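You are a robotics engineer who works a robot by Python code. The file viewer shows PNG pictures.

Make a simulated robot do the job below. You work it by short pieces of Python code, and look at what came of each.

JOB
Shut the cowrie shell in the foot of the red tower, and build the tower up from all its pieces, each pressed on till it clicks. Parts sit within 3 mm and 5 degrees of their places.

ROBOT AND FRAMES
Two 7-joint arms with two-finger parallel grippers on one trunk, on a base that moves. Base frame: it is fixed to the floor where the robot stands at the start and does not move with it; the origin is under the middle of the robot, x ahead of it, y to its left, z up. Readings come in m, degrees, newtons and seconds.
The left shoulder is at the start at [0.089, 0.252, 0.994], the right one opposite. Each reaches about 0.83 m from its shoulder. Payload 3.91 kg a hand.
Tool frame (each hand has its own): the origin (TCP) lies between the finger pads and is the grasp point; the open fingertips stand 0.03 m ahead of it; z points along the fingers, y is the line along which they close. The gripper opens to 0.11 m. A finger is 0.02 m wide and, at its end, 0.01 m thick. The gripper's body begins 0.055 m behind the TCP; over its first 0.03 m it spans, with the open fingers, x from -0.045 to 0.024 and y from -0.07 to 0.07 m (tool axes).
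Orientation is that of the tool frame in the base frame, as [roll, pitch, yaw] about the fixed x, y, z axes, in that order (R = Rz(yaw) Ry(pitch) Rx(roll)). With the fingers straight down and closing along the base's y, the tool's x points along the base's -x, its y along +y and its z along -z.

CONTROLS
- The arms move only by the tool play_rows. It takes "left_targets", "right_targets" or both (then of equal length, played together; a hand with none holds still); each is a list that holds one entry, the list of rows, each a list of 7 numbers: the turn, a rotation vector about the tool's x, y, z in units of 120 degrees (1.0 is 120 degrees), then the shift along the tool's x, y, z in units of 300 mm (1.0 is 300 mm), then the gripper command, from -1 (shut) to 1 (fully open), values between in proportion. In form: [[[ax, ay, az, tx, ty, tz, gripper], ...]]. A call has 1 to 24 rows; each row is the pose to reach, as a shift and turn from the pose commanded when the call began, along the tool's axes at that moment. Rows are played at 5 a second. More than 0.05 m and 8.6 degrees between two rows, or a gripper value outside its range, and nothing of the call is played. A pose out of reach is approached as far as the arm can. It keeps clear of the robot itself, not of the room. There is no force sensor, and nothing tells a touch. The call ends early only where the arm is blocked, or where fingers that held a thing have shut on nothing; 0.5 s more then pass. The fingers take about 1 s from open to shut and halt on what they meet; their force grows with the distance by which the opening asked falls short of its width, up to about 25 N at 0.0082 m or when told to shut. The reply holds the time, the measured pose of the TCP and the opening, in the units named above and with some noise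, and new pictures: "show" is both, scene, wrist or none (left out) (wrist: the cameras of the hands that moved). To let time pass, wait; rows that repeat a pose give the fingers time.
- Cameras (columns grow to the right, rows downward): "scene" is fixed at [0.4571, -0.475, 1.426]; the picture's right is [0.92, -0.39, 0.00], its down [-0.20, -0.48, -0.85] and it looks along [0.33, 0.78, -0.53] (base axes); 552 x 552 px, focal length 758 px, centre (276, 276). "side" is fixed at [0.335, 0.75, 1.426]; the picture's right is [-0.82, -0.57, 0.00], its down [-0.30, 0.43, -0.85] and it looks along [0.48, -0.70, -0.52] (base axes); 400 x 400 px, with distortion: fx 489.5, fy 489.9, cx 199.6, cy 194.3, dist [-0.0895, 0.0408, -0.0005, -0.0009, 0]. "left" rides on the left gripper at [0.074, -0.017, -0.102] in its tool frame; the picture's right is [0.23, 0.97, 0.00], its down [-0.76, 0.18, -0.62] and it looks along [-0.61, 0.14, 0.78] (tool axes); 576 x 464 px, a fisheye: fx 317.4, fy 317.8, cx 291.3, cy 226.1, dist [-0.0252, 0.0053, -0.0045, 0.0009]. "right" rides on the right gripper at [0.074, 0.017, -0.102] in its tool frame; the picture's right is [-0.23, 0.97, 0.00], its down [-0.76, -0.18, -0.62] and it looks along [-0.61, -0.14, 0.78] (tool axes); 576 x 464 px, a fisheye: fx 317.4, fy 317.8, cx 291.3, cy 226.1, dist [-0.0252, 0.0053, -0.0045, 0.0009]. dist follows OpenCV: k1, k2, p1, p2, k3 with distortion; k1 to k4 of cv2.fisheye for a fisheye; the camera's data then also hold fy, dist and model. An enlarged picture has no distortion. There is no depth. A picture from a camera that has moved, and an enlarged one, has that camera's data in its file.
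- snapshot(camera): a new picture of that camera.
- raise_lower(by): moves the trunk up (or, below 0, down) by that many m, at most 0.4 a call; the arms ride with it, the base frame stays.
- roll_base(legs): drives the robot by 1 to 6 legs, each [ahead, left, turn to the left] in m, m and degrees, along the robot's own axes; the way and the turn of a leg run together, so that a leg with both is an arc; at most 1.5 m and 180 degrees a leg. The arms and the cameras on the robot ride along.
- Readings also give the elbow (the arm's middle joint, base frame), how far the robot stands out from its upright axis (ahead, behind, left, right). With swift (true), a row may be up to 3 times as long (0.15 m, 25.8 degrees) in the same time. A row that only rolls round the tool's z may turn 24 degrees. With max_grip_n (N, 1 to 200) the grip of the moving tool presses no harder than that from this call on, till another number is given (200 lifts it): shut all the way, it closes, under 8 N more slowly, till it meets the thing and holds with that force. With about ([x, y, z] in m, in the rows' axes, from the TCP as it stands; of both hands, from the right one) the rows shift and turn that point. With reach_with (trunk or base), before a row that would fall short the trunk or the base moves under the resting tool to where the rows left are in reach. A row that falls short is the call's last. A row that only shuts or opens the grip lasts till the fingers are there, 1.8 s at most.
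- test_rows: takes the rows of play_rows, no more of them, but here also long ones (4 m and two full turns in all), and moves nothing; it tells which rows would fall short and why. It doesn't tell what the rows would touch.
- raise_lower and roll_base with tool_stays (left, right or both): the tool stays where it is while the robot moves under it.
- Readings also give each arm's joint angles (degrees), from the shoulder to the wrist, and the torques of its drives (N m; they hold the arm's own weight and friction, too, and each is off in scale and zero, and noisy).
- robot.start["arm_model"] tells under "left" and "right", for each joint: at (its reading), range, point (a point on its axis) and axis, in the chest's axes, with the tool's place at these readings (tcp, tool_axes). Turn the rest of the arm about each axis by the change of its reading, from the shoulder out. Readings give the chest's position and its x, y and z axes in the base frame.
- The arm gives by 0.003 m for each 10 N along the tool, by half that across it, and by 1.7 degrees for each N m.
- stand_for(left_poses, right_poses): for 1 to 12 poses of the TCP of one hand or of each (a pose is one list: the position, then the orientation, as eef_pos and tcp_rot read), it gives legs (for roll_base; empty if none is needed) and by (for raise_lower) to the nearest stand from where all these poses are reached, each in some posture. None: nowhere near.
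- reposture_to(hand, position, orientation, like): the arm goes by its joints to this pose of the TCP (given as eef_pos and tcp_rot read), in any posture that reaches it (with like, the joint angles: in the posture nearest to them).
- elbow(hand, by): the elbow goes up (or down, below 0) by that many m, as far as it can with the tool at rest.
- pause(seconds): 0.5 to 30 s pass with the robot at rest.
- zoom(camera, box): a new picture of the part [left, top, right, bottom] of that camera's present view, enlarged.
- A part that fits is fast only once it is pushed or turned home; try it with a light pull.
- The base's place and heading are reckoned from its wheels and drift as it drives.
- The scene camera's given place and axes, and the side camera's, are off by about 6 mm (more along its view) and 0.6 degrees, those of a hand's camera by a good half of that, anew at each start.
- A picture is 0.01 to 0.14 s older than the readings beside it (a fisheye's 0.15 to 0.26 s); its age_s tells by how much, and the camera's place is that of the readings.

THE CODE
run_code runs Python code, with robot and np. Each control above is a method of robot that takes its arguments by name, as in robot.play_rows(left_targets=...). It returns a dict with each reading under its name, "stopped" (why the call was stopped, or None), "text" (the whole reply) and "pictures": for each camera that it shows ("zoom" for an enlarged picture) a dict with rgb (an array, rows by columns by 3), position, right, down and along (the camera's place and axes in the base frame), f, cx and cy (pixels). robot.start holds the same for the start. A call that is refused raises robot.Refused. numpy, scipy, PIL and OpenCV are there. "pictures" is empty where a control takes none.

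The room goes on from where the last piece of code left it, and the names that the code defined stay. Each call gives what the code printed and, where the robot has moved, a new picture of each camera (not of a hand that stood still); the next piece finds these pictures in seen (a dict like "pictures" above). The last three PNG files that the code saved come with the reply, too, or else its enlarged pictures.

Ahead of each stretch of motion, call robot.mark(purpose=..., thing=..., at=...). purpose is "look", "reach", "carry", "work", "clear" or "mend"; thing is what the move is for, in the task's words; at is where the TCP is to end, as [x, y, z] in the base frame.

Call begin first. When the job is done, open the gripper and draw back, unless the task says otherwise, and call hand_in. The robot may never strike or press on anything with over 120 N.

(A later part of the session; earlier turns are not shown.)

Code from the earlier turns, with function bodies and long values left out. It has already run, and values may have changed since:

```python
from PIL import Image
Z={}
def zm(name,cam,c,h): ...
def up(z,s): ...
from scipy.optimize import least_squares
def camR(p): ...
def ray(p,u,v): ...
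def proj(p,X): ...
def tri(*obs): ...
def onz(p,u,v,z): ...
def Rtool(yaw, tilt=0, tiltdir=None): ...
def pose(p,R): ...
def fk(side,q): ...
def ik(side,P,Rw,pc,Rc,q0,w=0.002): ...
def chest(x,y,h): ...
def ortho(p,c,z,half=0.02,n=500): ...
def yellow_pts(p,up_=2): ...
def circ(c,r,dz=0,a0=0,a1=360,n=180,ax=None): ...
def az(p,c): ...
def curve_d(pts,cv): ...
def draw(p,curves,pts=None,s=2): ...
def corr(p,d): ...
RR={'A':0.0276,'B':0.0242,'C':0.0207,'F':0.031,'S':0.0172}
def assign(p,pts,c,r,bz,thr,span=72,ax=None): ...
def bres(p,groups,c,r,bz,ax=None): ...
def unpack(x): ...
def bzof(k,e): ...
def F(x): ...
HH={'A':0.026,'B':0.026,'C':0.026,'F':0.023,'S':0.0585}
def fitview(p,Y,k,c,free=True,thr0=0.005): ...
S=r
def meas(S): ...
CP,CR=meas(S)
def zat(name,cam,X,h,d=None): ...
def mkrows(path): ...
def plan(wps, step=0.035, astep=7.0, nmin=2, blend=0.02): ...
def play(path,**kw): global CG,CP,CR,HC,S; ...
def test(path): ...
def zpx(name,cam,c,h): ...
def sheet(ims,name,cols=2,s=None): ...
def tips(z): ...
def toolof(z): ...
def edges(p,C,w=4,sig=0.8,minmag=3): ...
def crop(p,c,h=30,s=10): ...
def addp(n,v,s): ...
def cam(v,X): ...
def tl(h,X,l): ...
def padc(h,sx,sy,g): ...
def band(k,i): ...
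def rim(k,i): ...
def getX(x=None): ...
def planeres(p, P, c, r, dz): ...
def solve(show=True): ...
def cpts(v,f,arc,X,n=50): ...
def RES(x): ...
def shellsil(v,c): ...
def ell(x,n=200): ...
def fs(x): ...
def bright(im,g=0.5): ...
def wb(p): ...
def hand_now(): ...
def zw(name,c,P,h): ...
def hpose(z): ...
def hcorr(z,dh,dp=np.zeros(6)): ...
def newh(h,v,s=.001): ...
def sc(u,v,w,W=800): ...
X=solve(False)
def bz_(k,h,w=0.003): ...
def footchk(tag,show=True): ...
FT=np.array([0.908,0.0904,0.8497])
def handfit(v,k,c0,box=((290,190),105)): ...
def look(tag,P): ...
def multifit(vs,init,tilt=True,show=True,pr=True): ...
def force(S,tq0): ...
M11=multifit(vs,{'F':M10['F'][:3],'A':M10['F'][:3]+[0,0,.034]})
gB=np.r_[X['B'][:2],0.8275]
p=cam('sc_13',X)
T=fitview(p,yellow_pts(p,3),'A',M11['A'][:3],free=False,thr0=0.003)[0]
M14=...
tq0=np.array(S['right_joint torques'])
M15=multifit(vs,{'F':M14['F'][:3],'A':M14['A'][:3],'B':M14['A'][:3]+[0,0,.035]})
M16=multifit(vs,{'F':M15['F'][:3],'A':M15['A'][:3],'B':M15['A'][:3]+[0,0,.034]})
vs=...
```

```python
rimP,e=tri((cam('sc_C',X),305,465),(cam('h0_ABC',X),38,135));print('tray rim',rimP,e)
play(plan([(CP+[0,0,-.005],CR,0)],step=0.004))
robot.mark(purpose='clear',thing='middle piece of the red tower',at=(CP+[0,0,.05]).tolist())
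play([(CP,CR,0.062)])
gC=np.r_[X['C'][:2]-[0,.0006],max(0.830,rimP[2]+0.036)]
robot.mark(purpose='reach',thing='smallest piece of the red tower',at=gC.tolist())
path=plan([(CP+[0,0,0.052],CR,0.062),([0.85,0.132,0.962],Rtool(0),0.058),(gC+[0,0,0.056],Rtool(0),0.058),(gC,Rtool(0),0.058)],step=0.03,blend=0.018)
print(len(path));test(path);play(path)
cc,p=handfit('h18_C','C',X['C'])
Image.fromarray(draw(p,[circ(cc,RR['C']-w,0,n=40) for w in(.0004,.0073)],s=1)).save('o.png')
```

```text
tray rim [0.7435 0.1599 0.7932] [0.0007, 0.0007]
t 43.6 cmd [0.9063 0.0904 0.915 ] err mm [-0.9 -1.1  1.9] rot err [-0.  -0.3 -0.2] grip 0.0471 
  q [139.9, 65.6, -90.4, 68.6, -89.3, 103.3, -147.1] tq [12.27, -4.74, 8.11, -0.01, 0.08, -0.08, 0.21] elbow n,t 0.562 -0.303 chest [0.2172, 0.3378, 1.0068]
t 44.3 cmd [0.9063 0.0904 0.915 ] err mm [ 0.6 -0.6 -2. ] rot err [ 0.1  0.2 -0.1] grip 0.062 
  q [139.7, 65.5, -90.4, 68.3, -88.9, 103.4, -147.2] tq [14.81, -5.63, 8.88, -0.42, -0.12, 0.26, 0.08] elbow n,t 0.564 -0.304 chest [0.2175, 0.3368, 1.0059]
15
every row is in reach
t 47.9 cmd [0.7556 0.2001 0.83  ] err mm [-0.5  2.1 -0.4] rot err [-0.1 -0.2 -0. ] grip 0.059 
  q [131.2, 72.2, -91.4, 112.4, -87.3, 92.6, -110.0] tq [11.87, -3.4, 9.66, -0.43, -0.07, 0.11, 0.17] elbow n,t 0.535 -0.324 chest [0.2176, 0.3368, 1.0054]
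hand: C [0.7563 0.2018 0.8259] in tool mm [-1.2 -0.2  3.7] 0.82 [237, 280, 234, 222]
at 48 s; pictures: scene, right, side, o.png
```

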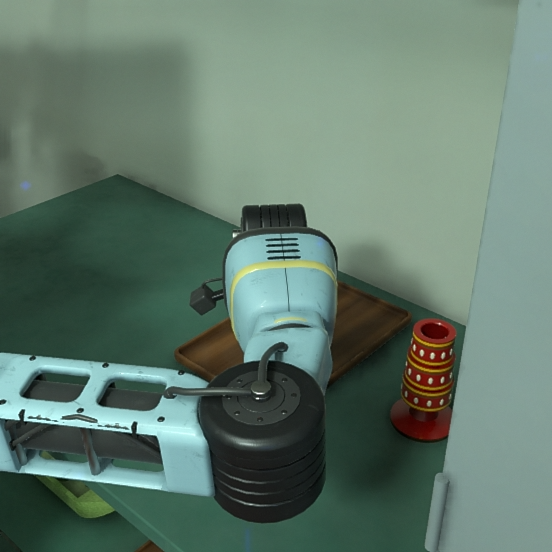

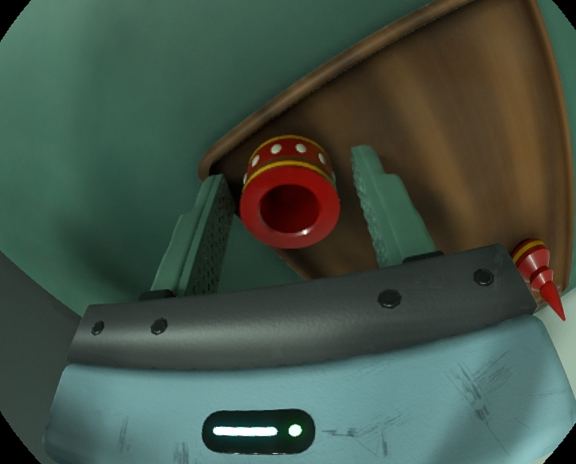

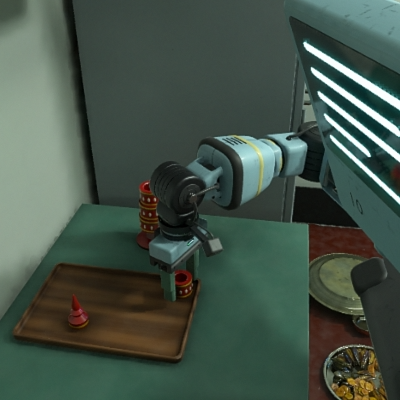

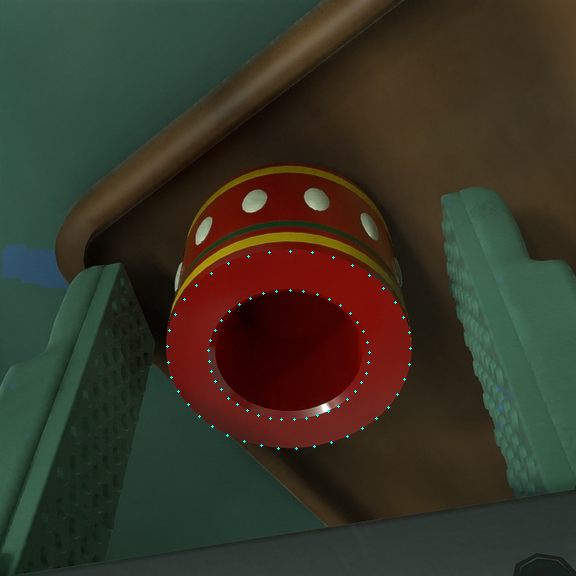

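```python
zw('sc_18','scene',FT+[0,0,.04],50);p=cam('sc_18',X);T=fitview(p,yellow_pts(p,3),'B',M16['B'][:3],free=False,thr0=0.003)[0];print('tower top',T)
play([(CP,CR,0.0)])
if 0.037<S['right_grip_width']<0.043:
    hv=np.r_[T[:2]-[.0018,.0008],0.965]
    robot.mark(purpose='carry',thing='smallest piece of the red tower',at=(hv-[0,0,.013]).tolist())
    path=plan([(gC+[0,0,0.06],Rtool(0),0),([0.82,0.153,0.983],Rtool(0),0),(hv+[0,0,0.022],Rtool(0),0),(hv,Rtool(0),0)],step=0.028,blend=0.018)
    print(len(path));test(path);play(path)
    vs=look(19,T);M19=multifit(vs,{'A':T-[0,0,.0332],'B':T,'C':meas(S)[0]-[0,0,.004]})
```

```text
tower top [0.9071 0.0903 0.9159]
t 49.0 cmd [0.7556 0.2001 0.83  ] err mm [-0.4  2.  -0.5] rot err [-0.1 -0.2 -0. ] grip 0.0401 
  q [131.2, 72.2, -91.4, 112.4, -87.3, 92.6, -109.9] tq [11.82, -2.94, 9.42, -0.84, -0.03, 0.02, 0.12] elbow n,t 0.535 -0.324 chest [0.2176, 0.3368, 1.0054]
15
every row is in reach
t 52.4 cmd [0.9053 0.0895 0.965 ] err mm [-1.3  2.8 -1. ] rot err [-0.1 -0.2 -0.1] grip 0.0401 
  q [143.6, 62.9, -87.5, 64.8, -90.5, 109.8, -148.2] tq [14.4, -6.71, 8.54, 0.21, -0.04, -0.04, 0.13] elbow n,t 0.571 -0.299 chest [0.2163, 0.337, 1.0059]
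A [0.9069 0.0901 0.8827] tilt [-0.25  0.08] pts [205, 275, 293]
B [0.9069 0.0902 0.916 ] tilt [-0.04  0.11] pts [191, 275, 468]
C [0.9059 0.0919 0.9605] tilt [-0.1  -0.31] pts [336, 162, 258]
B - A mm [ 0.03  0.08 33.29]
C - B mm [-1.06  1.66 44.52]
rms 0.26 hand shift [ 1.7 -0.3 -1.7]
at 52 s; pictures: scene, right, side, o.png
```

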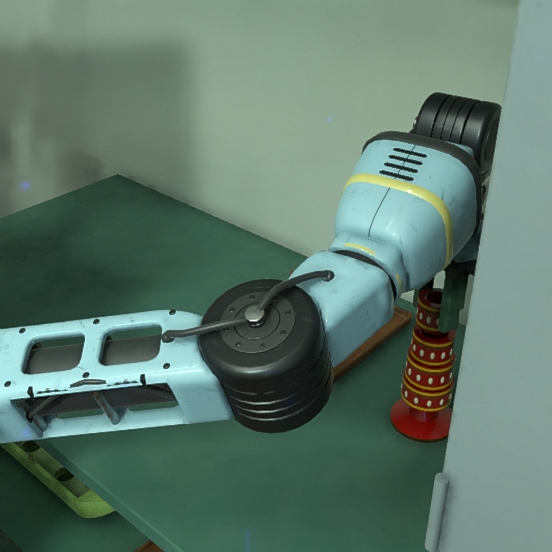

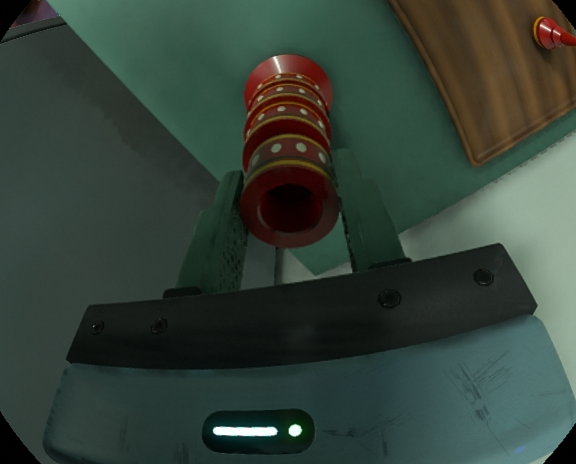

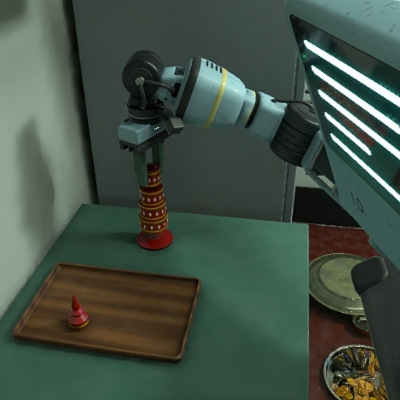

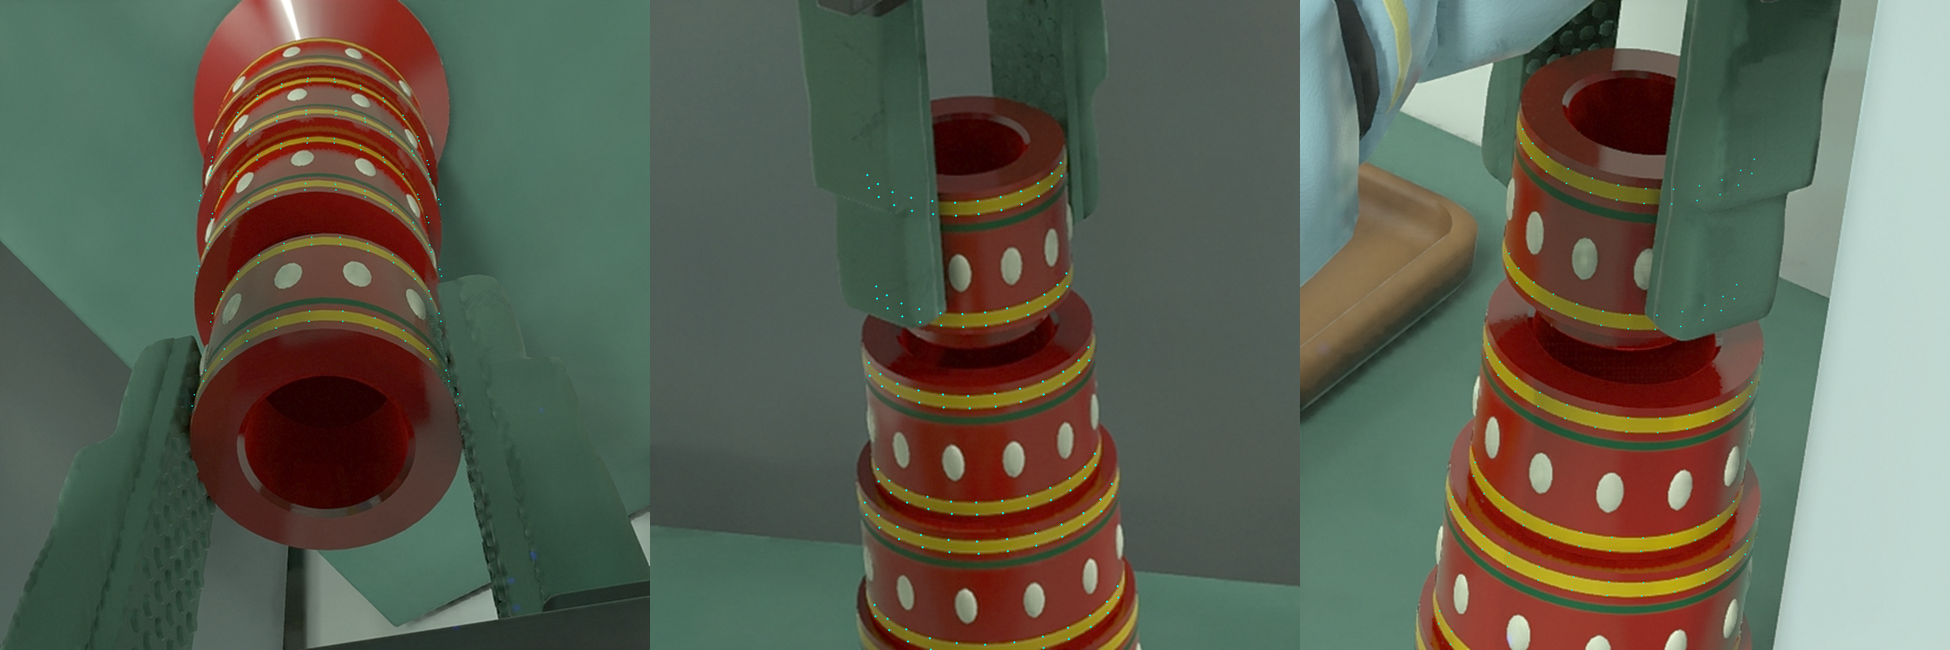

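```python
tq0=np.array(S['right_joint torques'])
play(plan([(CP+[.0006,-.0012,-.0035],CR,0)],step=0.004))
vs=look(20,T);M20=multifit(vs,{'A':M19['A'][:3],'B':M19['B'][:3],'C':M19['C'][:3]+[.0006,-.0012,-.0025]})
d=M20['C'][:3]-M20['B'][:3]
if np.linalg.norm(d[:2])<0.0013:
    play(plan([(CP+[-d[0]*.6,-d[1]*.6,-.002],CR,0),(CP+[-d[0]*.6,-d[1]*.6,-(d[2]-.034)],CR,0)],step=0.004,blend=.001))
    vs=look(21,T);M21=multifit(vs,{'A':M19['A'][:3],'B':M19['B'][:3],'C':M19['B'][:3]+[0,0,.0354]})
```

```text
t 52.9 cmd [0.9059 0.0883 0.9615] err mm [-1.1  2.5 -0.9] rot err [-0.1 -0.1 -0. ] grip 0.0401 
  q [143.3, 63.1, -87.6, 64.8, -90.5, 109.5, -148.4] tq [14.36, -5.32, 8.8, -0.13, 0.0, -0.08, 0.1] elbow n,t 0.571 -0.295 chest [0.2164, 0.337, 1.0059]
A [0.9069 0.0901 0.8827] tilt [-0.25  0.18] pts [215, 274, 293]
B [0.9069 0.0902 0.916 ] tilt [-0.08  0.03] pts [293, 277, 468]
C [0.9065 0.0912 0.9576] tilt [0.36 0.02] pts [344, 162, 262]
B - A mm [ 0.09  0.06 33.3 ]
C - B mm [-0.4   1.07 41.65]
rms 0.23 hand shift [-0.1  1.   1.7]
t 53.7 cmd [0.9061 0.0877 0.9538] err mm [1.  2.7 2. ] rot err [-0.1 -0.2 -0. ] grip 0.0401 
  q [142.5, 63.5, -87.6, 65.3, -90.5, 108.6, -148.4] tq [13.52, -4.57, 7.74, 0.84, -0.12, 0.05, 0.14] elbow n,t 0.57 -0.301 chest [0.2163, 0.3371, 1.0059]
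A [0.907  0.09   0.8827] tilt [-0.13  0.11] pts [239, 277, 294]
B [0.907 0.09  0.916] tilt [0.06 0.13] pts [279, 275, 466]
C [0.9075 0.0894 0.9508] tilt [-0.11 -0.32] pts [368, 162, 258]
B - A mm [ 0.05 -0.01 33.3 ]
C - B mm [ 0.49 -0.57 34.75]
rms 0.28 hand shift [ 0.6 -0.9 -2.5]
at 54 s; pictures: scene, right, side, o.png
```

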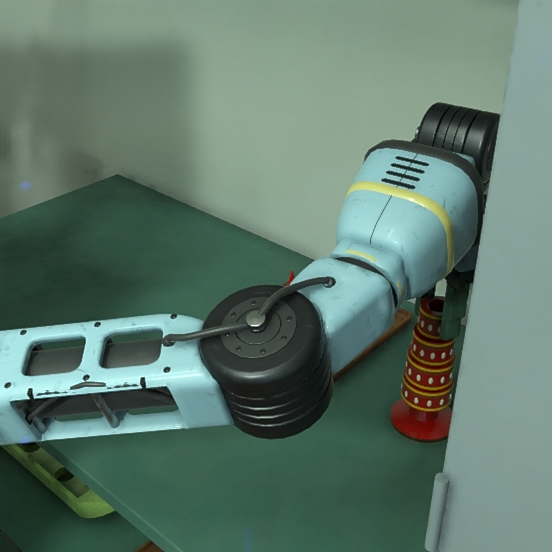

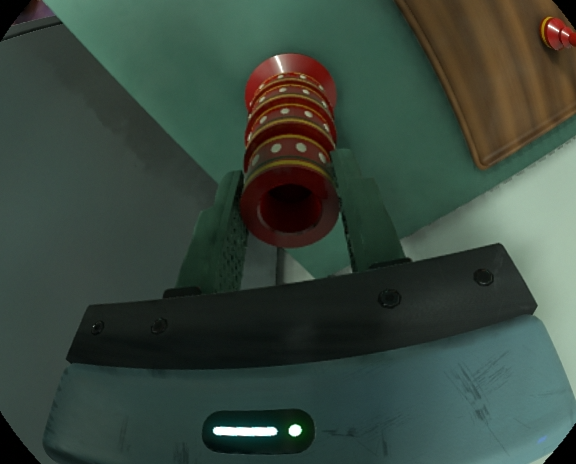

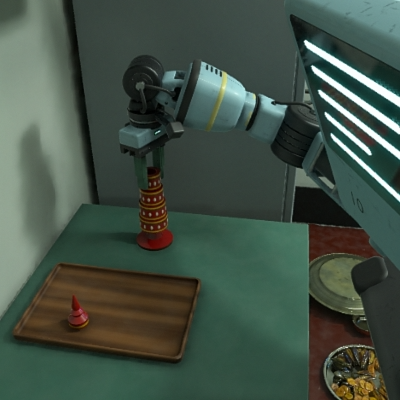

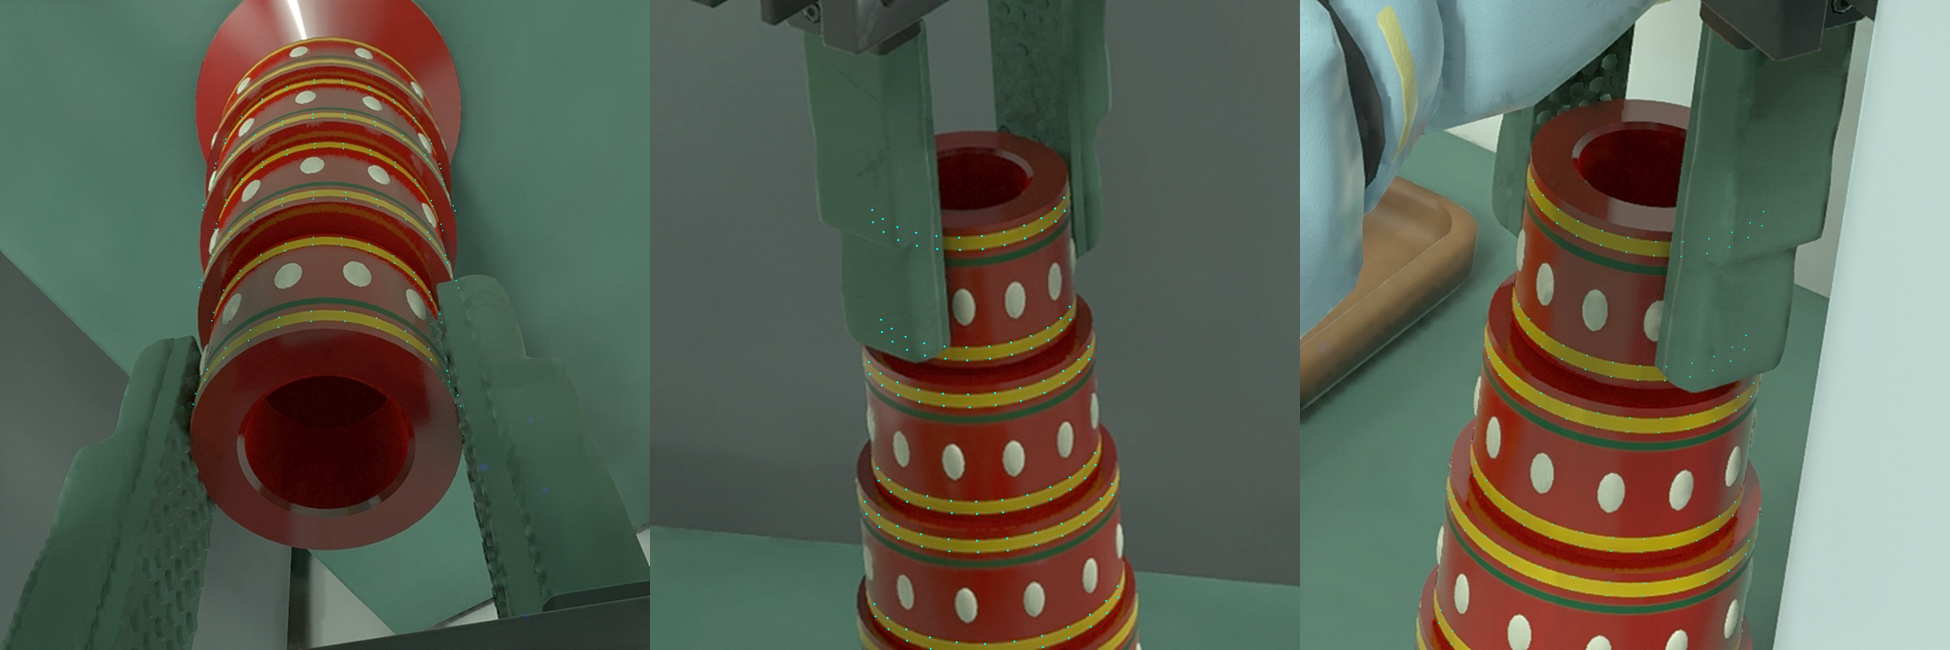

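```python
robot.mark(purpose='work',thing='smallest piece of the red tower',at=(CP-[0,0,.002]).tolist())
play(plan([(CP+[-.0002,.0005,-.008],CR,0)],step=0.003));print('force',force(S,tq0))
vs=look(22,T);M22=multifit(vs,{'A':M21['A'][:3],'B':M21['B'][:3],'C':M21['B'][:3]+[0,0,.034]})
if M22['C'][2]-M22['B'][2]<0.0337:
    play(plan([(CP+[0,0,.012],CR,0)],step=0.005));print('force',force(S,tq0))
    vs=look(23,T);M23=multifit(vs,{k:v[:3]+[0,0,.0015] for k,v in M22.items()})
```

```text
t 55.0 cmd [0.9059 0.0882 0.9458] err mm [-1.5  1.7  6.6] rot err [-0.  -0.4 -0.1] grip 0.0401 
  q [142.2, 63.8, -87.4, 65.9, -90.6, 108.2, -148.0] tq [8.08, -4.59, 4.42, -0.63, 0.33, 0.12, 0.05] elbow n,t 0.569 -0.299 chest [0.2163, 0.3386, 1.0067]
force [ 0.6  1.7 13.7]
A [0.9066 0.0902 0.8824] tilt [-0.22  0.02] pts [238, 262, 293]
B [0.9065 0.0903 0.9157] tilt [-0.09 -0.17] pts [329, 276, 466]
C [0.9065 0.0903 0.9488] tilt [-0.08 -0.2 ] pts [364, 162, 258]
B - A mm [-0.03  0.08 33.27]
C - B mm [-0.09  0.01 33.15]
rms 0.22 hand shift [0.7 0.5 0.4]
t 56.1 cmd [0.9059 0.0882 0.9578] err mm [-2.2  0.1 -2.3] rot err [-0.  -0.1 -0.2] grip 0.0401 
  q [142.6, 63.6, -87.2, 65.3, -90.7, 109.1, -148.4] tq [15.57, -6.02, 8.99, -0.2, -0.1, 0.13, 0.12] elbow n,t 0.57 -0.297 chest [0.2163, 0.3375, 1.007]
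force [ 0.3  1.7 -2.5]
A [0.9062 0.0883 0.8857] tilt [-0.19  0.29] pts [247, 315, 301]
B [0.9064 0.0883 0.9189] tilt [-0.07  0.17] pts [337, 275, 465]
C [0.9065 0.0883 0.9521] tilt [-0.1   0.19] pts [384, 163, 258]
B - A mm [ 0.18  0.07 33.28]
C - B mm [ 0.13 -0.   33.17]
rms 0.22 hand shift [1.2 0.2 0.1]
at 56 s; pictures: scene, side, o.png
```

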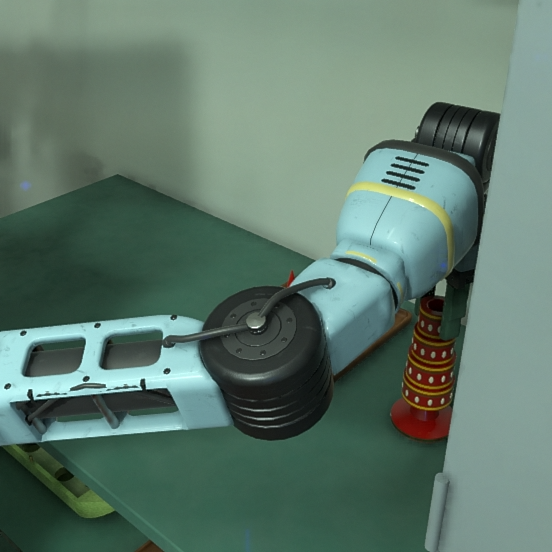

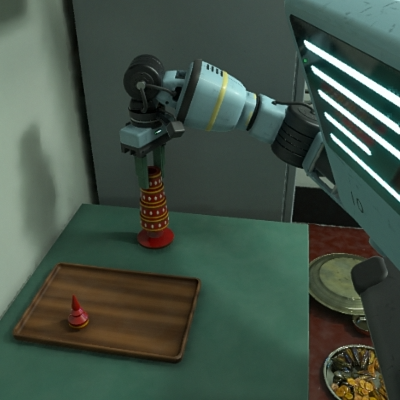

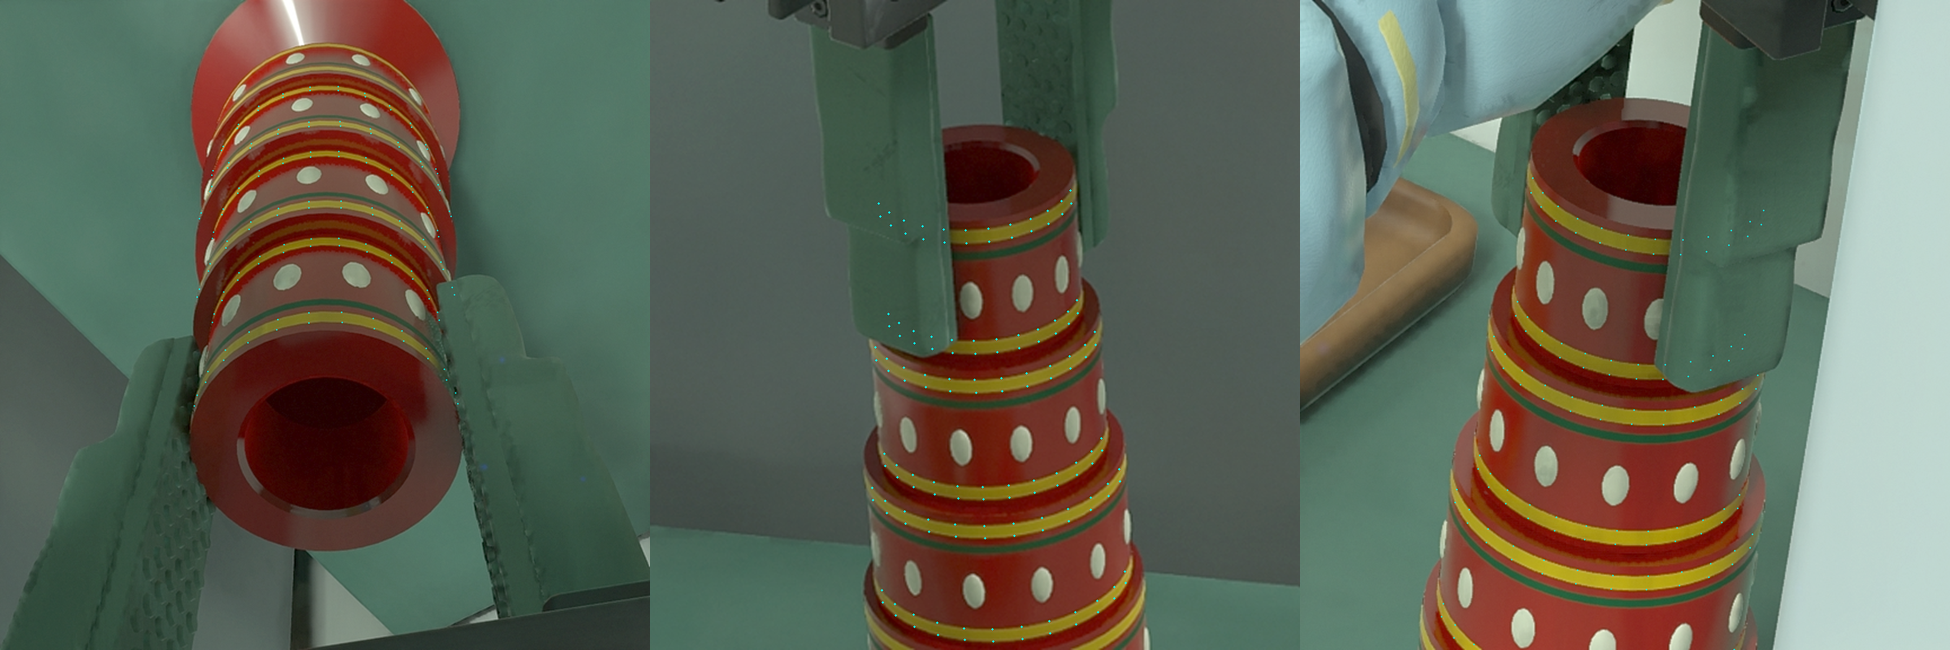

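```python
test(plan([([0.906,0.088,1.012],CR,0.06)]))
play(plan([(CP+[0,0,-.005],CR,0)],step=0.004))
robot.mark(purpose='clear',thing='smallest piece of the red tower',at=(CP+[0,0,.047]).tolist())
play([(CP,CR,0.056)])
gS=np.r_[X['S'][:2]-[0,.0003],0.8257]
robot.mark(purpose='reach',thing='spire of the red tower',at=gS.tolist())
path=plan([(CP+[0,0,0.047],CR,0.056),([0.893,0.16,0.995],Rtool(0),0.054),(gS+[0,0,0.095],Rtool(0),0.052),(gS,Rtool(0),0.052)],step=0.03,blend=0.018)
print(len(path));t_=robot.test_rows(right_targets=mkrows(path))['text'];print(t_)
if 'every row' in t_:
    play(path)
    zpx('h24_S','right',(290,190),105);zw('si_24','side',X['S']-[0,0,.045],30)
    M24=multifit(['h24_S','si_24'],{'S':X['S']},tilt=False)
    cc,p=handfit('h24_S','S',X['S'])
```

```text
every row is in reach
t 56.9 cmd [0.9059 0.0882 0.9528] err mm [-1.7  0.2 -1.2] rot err [-0.   0.  -0.1] grip 0.0401 
  q [142.1, 63.7, -87.2, 65.8, -90.6, 108.7, -148.1] tq [15.0, -6.04, 8.77, 0.1, 0.0, -0.04, 0.11] elbow n,t 0.572 -0.297 chest [0.2163, 0.3374, 1.007]
t 57.4 cmd [0.9059 0.0882 0.9528] err mm [-1.7  0.3 -1. ] rot err [-0.   0.  -0.1] grip 0.0561 
  q [142.1, 63.7, -87.2, 65.7, -90.6, 108.7, -148.1] tq [14.71, -5.98, 8.5, -0.36, -0.09, 0.1, 0.15] elbow n,t 0.572 -0.297 chest [0.2163, 0.3375, 1.007]
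20
every row is in reach
t 61.7 cmd [0.8576 0.3652 0.8257] err mm [ 0.8  1.6 -1.3] rot err [-0.   0.  -0.1] grip 0.0532 
  q [127.7, 38.0, -89.3, 70.7, -89.4, 92.1, -117.5] tq [19.71, -1.49, 9.03, -0.07, -0.13, 0.06, 0.14] elbow n,t 0.672 -0.185 chest [0.2162, 0.3374, 1.0073]
S [0.853  0.369  0.8629] tilt [0. 0.] pts [163, 103]
rms 0.35 hand shift [-2.3  1.8  2.2]
hand: S [0.8567 0.3666 0.8574] in tool mm [  2.   -0.1 -32.6] 1.38 [212, 208]
at 62 s; pictures: scene, right, side, o.png
```

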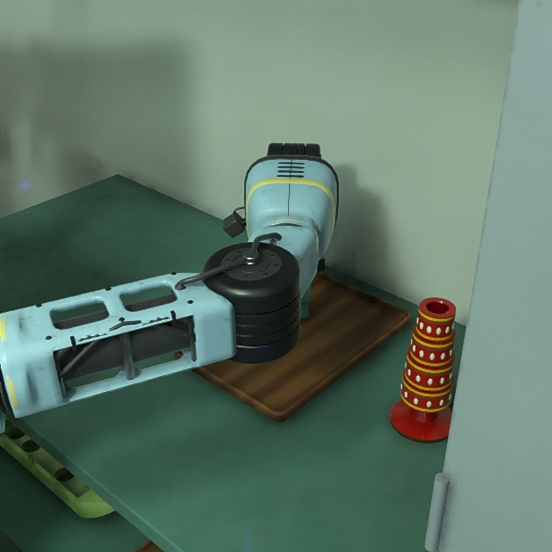

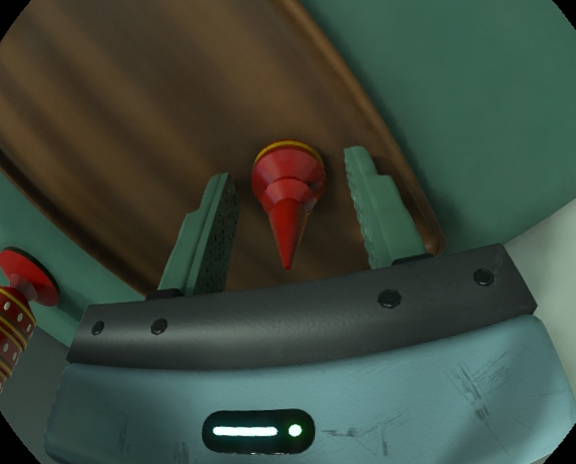

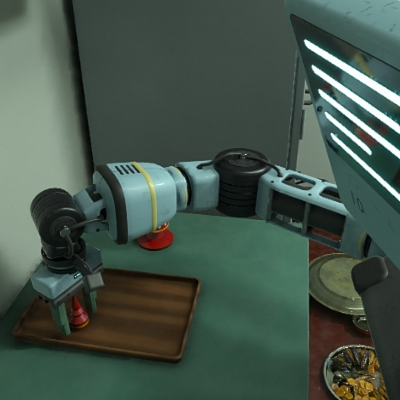

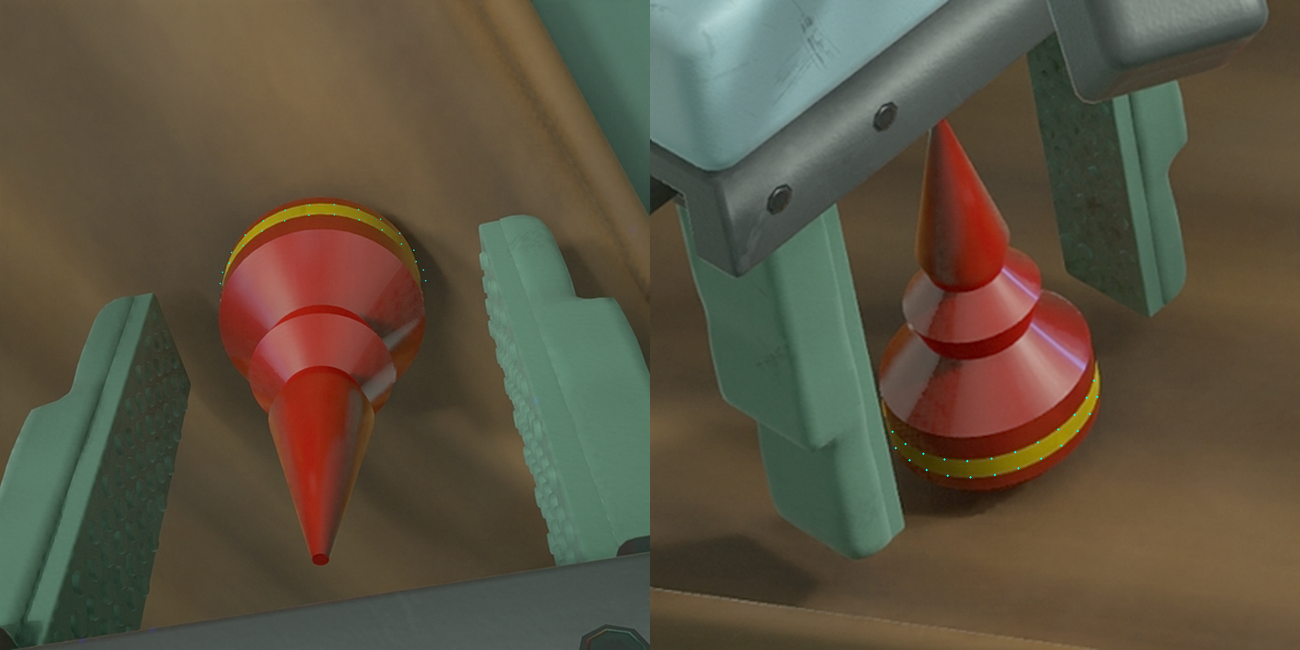

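```python
Pm,Rm=meas(S);ps=cam('si_24',X);g=0.0532/2+.0009
Z['h24_S']['tp']=(Pm,Rm);Yh=yellow_pts(Z['h24_S'],3)
ph=hcorr(Z['h24_S'],X['hand']);gh=fitview(ph,Yh,'S',X['S'],free=False)[3]
def f(d):
    ph=hcorr(Z['h24_S'],X['hand'],np.r_[d,0,0,0])
    a=proj(ps,Pm+d+Rm.apply([[.0094,-g,.03],[-.0094,-g,.03],[.0094,g,.03]]))-np.array([sc(501,316,400,650),sc(416,273,400,650),sc(254,528,400,650)])
    return np.r_[a.ravel(),proj(ph,X['S'])[0]-sc(320,559,576,650),bres(ph,gh,X['S'],RR['S'],bz_('S',HH['S']))*0.1]
o=least_squares(f,np.zeros(3),x_scale=1e-3);tcp=Pm+o.x;print(tcp,o.fun[:8].round(1),'tip above body bottom mm',(tcp[2]-.03-(X['S'][2]-.0648))*1000,'spire - tcp',X['S']-tcp)
zw('sc_24','scene',[.906,.088,.92],50);p=cam('sc_24',X);T=fitview(p,yellow_pts(p,3),'C',[.9063,.0883,.9491],free=False,thr0=0.003)[0];print('tower top',T)
m=tcp[2]-.03-(X['S'][2]-.0648);dS=X['S']-tcp
if 0.0018<m<0.005:
    play([(CP,CR,0.0)])
    if 0.031<S['right_grip_width']<0.036:
        hv=np.r_[T[:2]-dS[:2]-[.0003,.0012],0.9491+m+.03+.0135]
        robot.mark(purpose='carry',thing='spire of the red tower',at=(hv-[0,0,.0135]).tolist())
        path=plan([(gS+[0,0,0.05],Rtool(0),0),([0.89,0.185,1.008],Rtool(0),0),(hv+[0,0,0.016],Rtool(0),0),(hv,Rtool(0),0)],step=0.03,blend=0.014)
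        print(len(path));t_=robot.test_rows(right_targets=mkrows(path))['text'];print(t_)
        if 'every row' in t_:
            play(path)
            vs=look(25,T+[0,0,.005]);M25=multifit(vs,{'B':T-[0,0,.0332],'C':T,'S':meas(S)[0]+dS},tilt=False)
```

```text
[0.8588 0.3658 0.8266] [-3.7 -3.  -0.7 -4.3 -2.7 -4.5  0.2  5.6] tip above body bottom mm 3.9472813375659443 spire - tcp [-0.0012 -0.0003  0.0309]
tower top [0.9059 0.0892 0.9491]
t 62.8 cmd [0.8576 0.3652 0.8257] err mm [ 0.9  1.5 -1.4] rot err [-0.  -0.1 -0.1] grip 0.0327 
  q [127.7, 38.1, -89.3, 70.7, -89.4, 92.0, -117.6] tq [19.64, -1.41, 8.68, -0.03, -0.06, 0.1, 0.2] elbow n,t 0.672 -0.185 chest [0.2162, 0.3374, 1.0073]
18
every row is in reach
t 66.7 cmd [0.9068 0.0883 0.9965] err mm [ 0.2  0.7 -0.2] rot err [-0.  -0.1 -0.1] grip 0.0327 
  q [147.5, 60.2, -87.7, 60.1, -91.2, 113.3, -150.4] tq [13.96, -6.21, 7.96, 0.55, -0.01, -0.04, 0.17] elbow n,t 0.58 -0.284 chest [0.2176, 0.338, 1.0062]
B [0.906  0.0895 0.9157] tilt [-0. -0.] pts [182, 161, 238]
C [0.906  0.0894 0.949 ] tilt [-0.  0.] pts [265, 239, 403]
S [0.9069 0.0905 1.0284] tilt [0. 0.] pts [148, 65, 104]
C - B mm [-0.08 -0.05 33.24]
S - C mm [ 0.94  1.1  79.4 ]
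rms 0.36 hand shift [ 0.6  1.1 -0.6]
at 67 s; pictures: scene, right, side, o.png
```

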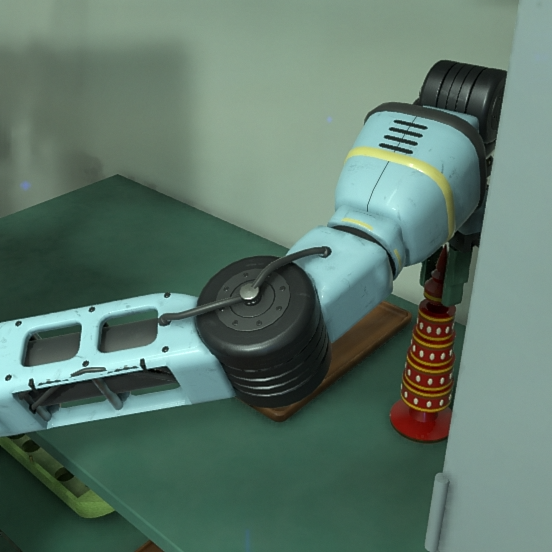

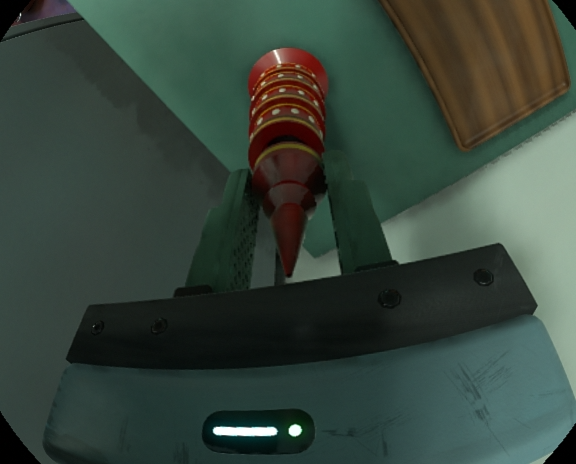

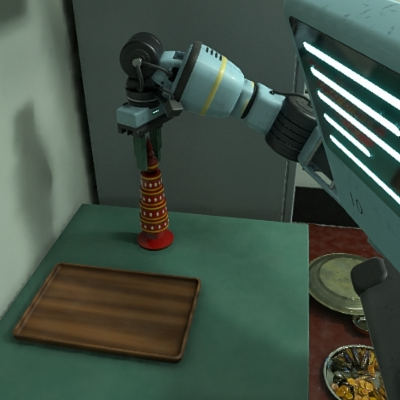

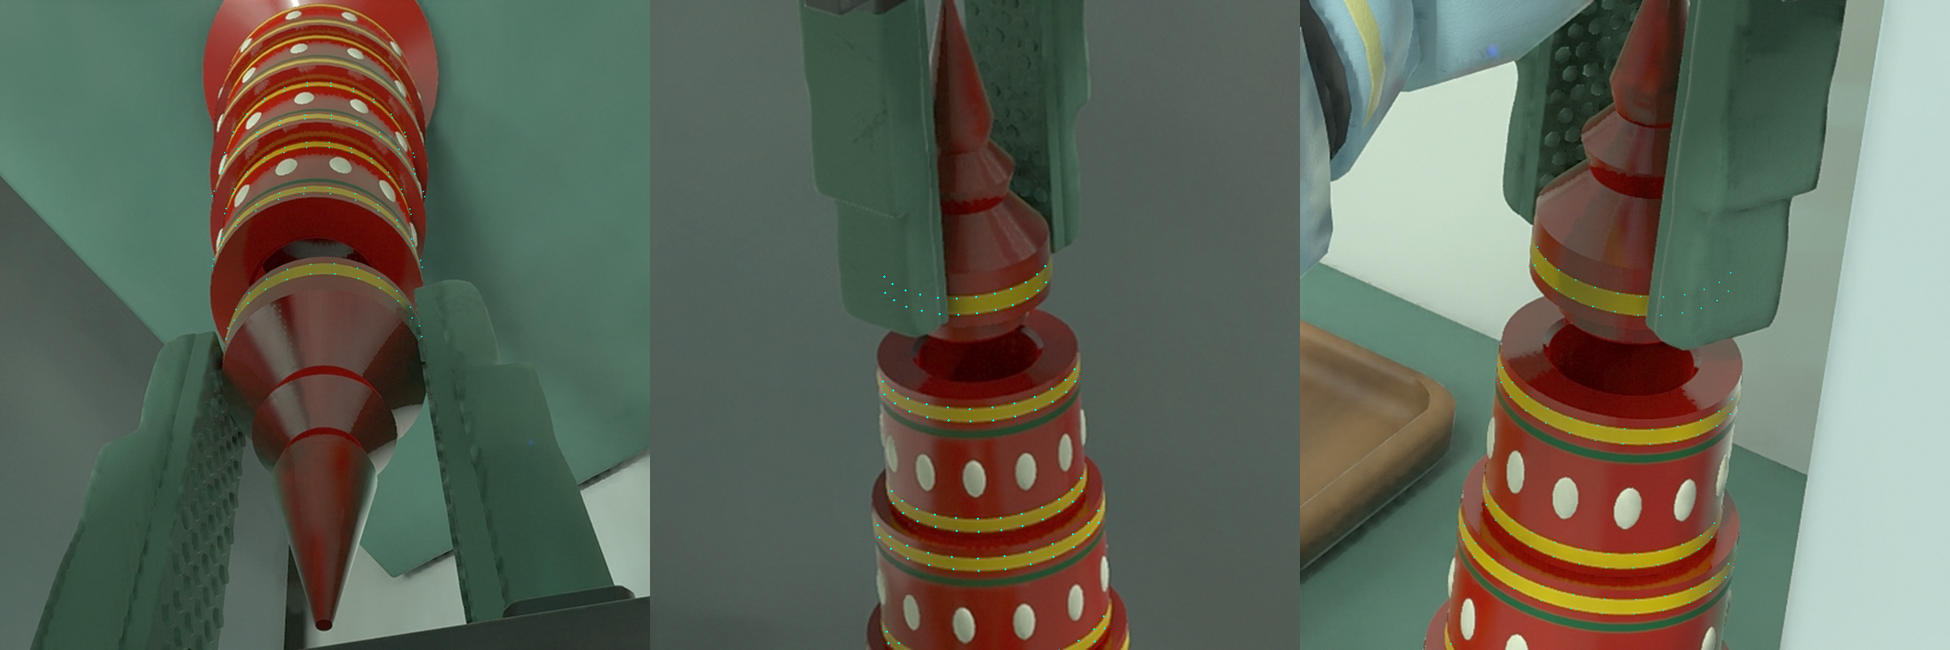

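```python
def spire_tilt(M,v,uv,hs):
    p=corr(cam(v,X),np.r_[hs,0,0,0]);tp=onz(p,*uv,M['S'][2]);d=tp-M['S'][:3];print('tip off band axis mm',(d*1000).round(1),'lean deg x,y',np.degrees(d[:2]/0.06).round(1));return d
spire_tilt(M25,'h25_T',sc(324,625,576,650),[.0006,.0011,-.0006])
zw('si_25b','side',M25['S'][:3]-[0,0,.035],25);zw('sc_25b','scene',M25['S'][:3]-[0,0,.035],42)
sheet([draw(wb(cam(v,X)),[M25['S'][None,:3],circ(M25['S'][:3],.0168,-.053,n=24),circ(M25['S'][:3],.0115,-.0713,n=24)]) for v in('si_25b','sc_25b')],'o.png',s=800)
print([(Z[k]['f'],Z[k]['cx'],Z[k]['cy']) for k in('h24_S','h25_T')])
```

```text
tip off band axis mm [-0.1  0.1  0. ] lean deg x,y [-0.1  0.1]
[(772.4, 291.8, 392.4), (757.9, 291.7, 434.1)]
at 67 s; pictures: o.png
```

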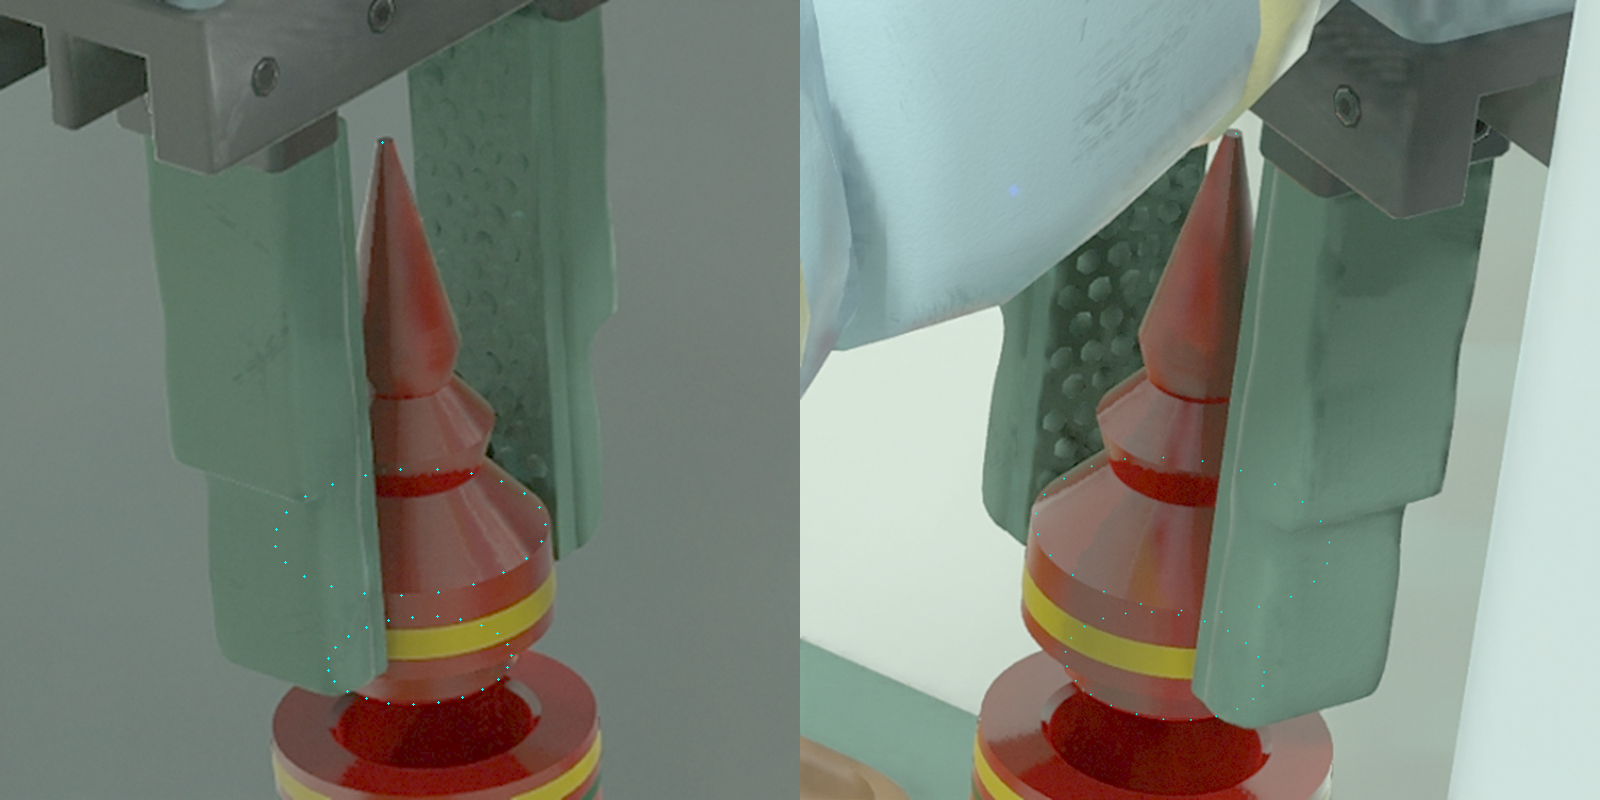

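```python
tq0=np.array(S['right_joint torques'])
play(plan([(CP+[-.0006,-.0008,-.007],CR,0)],step=0.005))
vs=look(26,T+[0,0,.005]);M26=multifit(vs,{'B':M25['B'][:3],'C':M25['C'][:3],'S':M25['S'][:3]+[-.0006,-.0008,-.006]},tilt=False)
d=M26['S'][:3]-M26['C'][:3]-[.0003,.0002,0]
if np.linalg.norm(d[:2])<0.0012:
    play(plan([(CP+[-d[0]*.5,-d[1]*.5,-.002],CR,0),(CP+[-d[0]*.5,-d[1]*.5,-(d[2]-.0658)],CR,0)],step=0.004,blend=.001))
    vs=look(27,T+[0,0,.005]);M27=multifit(vs,{'B':M26['B'][:3],'C':M26['C'][:3],'S':M26['C'][:3]+[0,0,.0668]},tilt=False)
```

```text
t 67.5 cmd [0.9062 0.0875 0.9895] err mm [-0.6  1.2  0.9] rot err [-0.  -0.1 -0.2] grip 0.0327 
  q [146.8, 60.9, -87.7, 60.9, -91.1, 112.7, -150.2] tq [13.72, -6.98, 8.11, -0.29, -0.05, -0.07, 0.09] elbow n,t 0.575 -0.291 chest [0.2175, 0.3381, 1.0062]
B [0.906  0.0895 0.9157] tilt [-0. -0.] pts [211, 163, 238]
C [0.906  0.0894 0.9489] tilt [-0.  0.] pts [289, 238, 402]
S [0.9065 0.0883 1.0215] tilt [0. 0.] pts [153, 64, 105]
C - B mm [-0.02 -0.03 33.2 ]
S - C mm [ 0.51 -1.12 72.53]
rms 0.31 hand shift [ 1.  -0.1 -1.4]
at 68 s; pictures: scene, right, side, o.png
```

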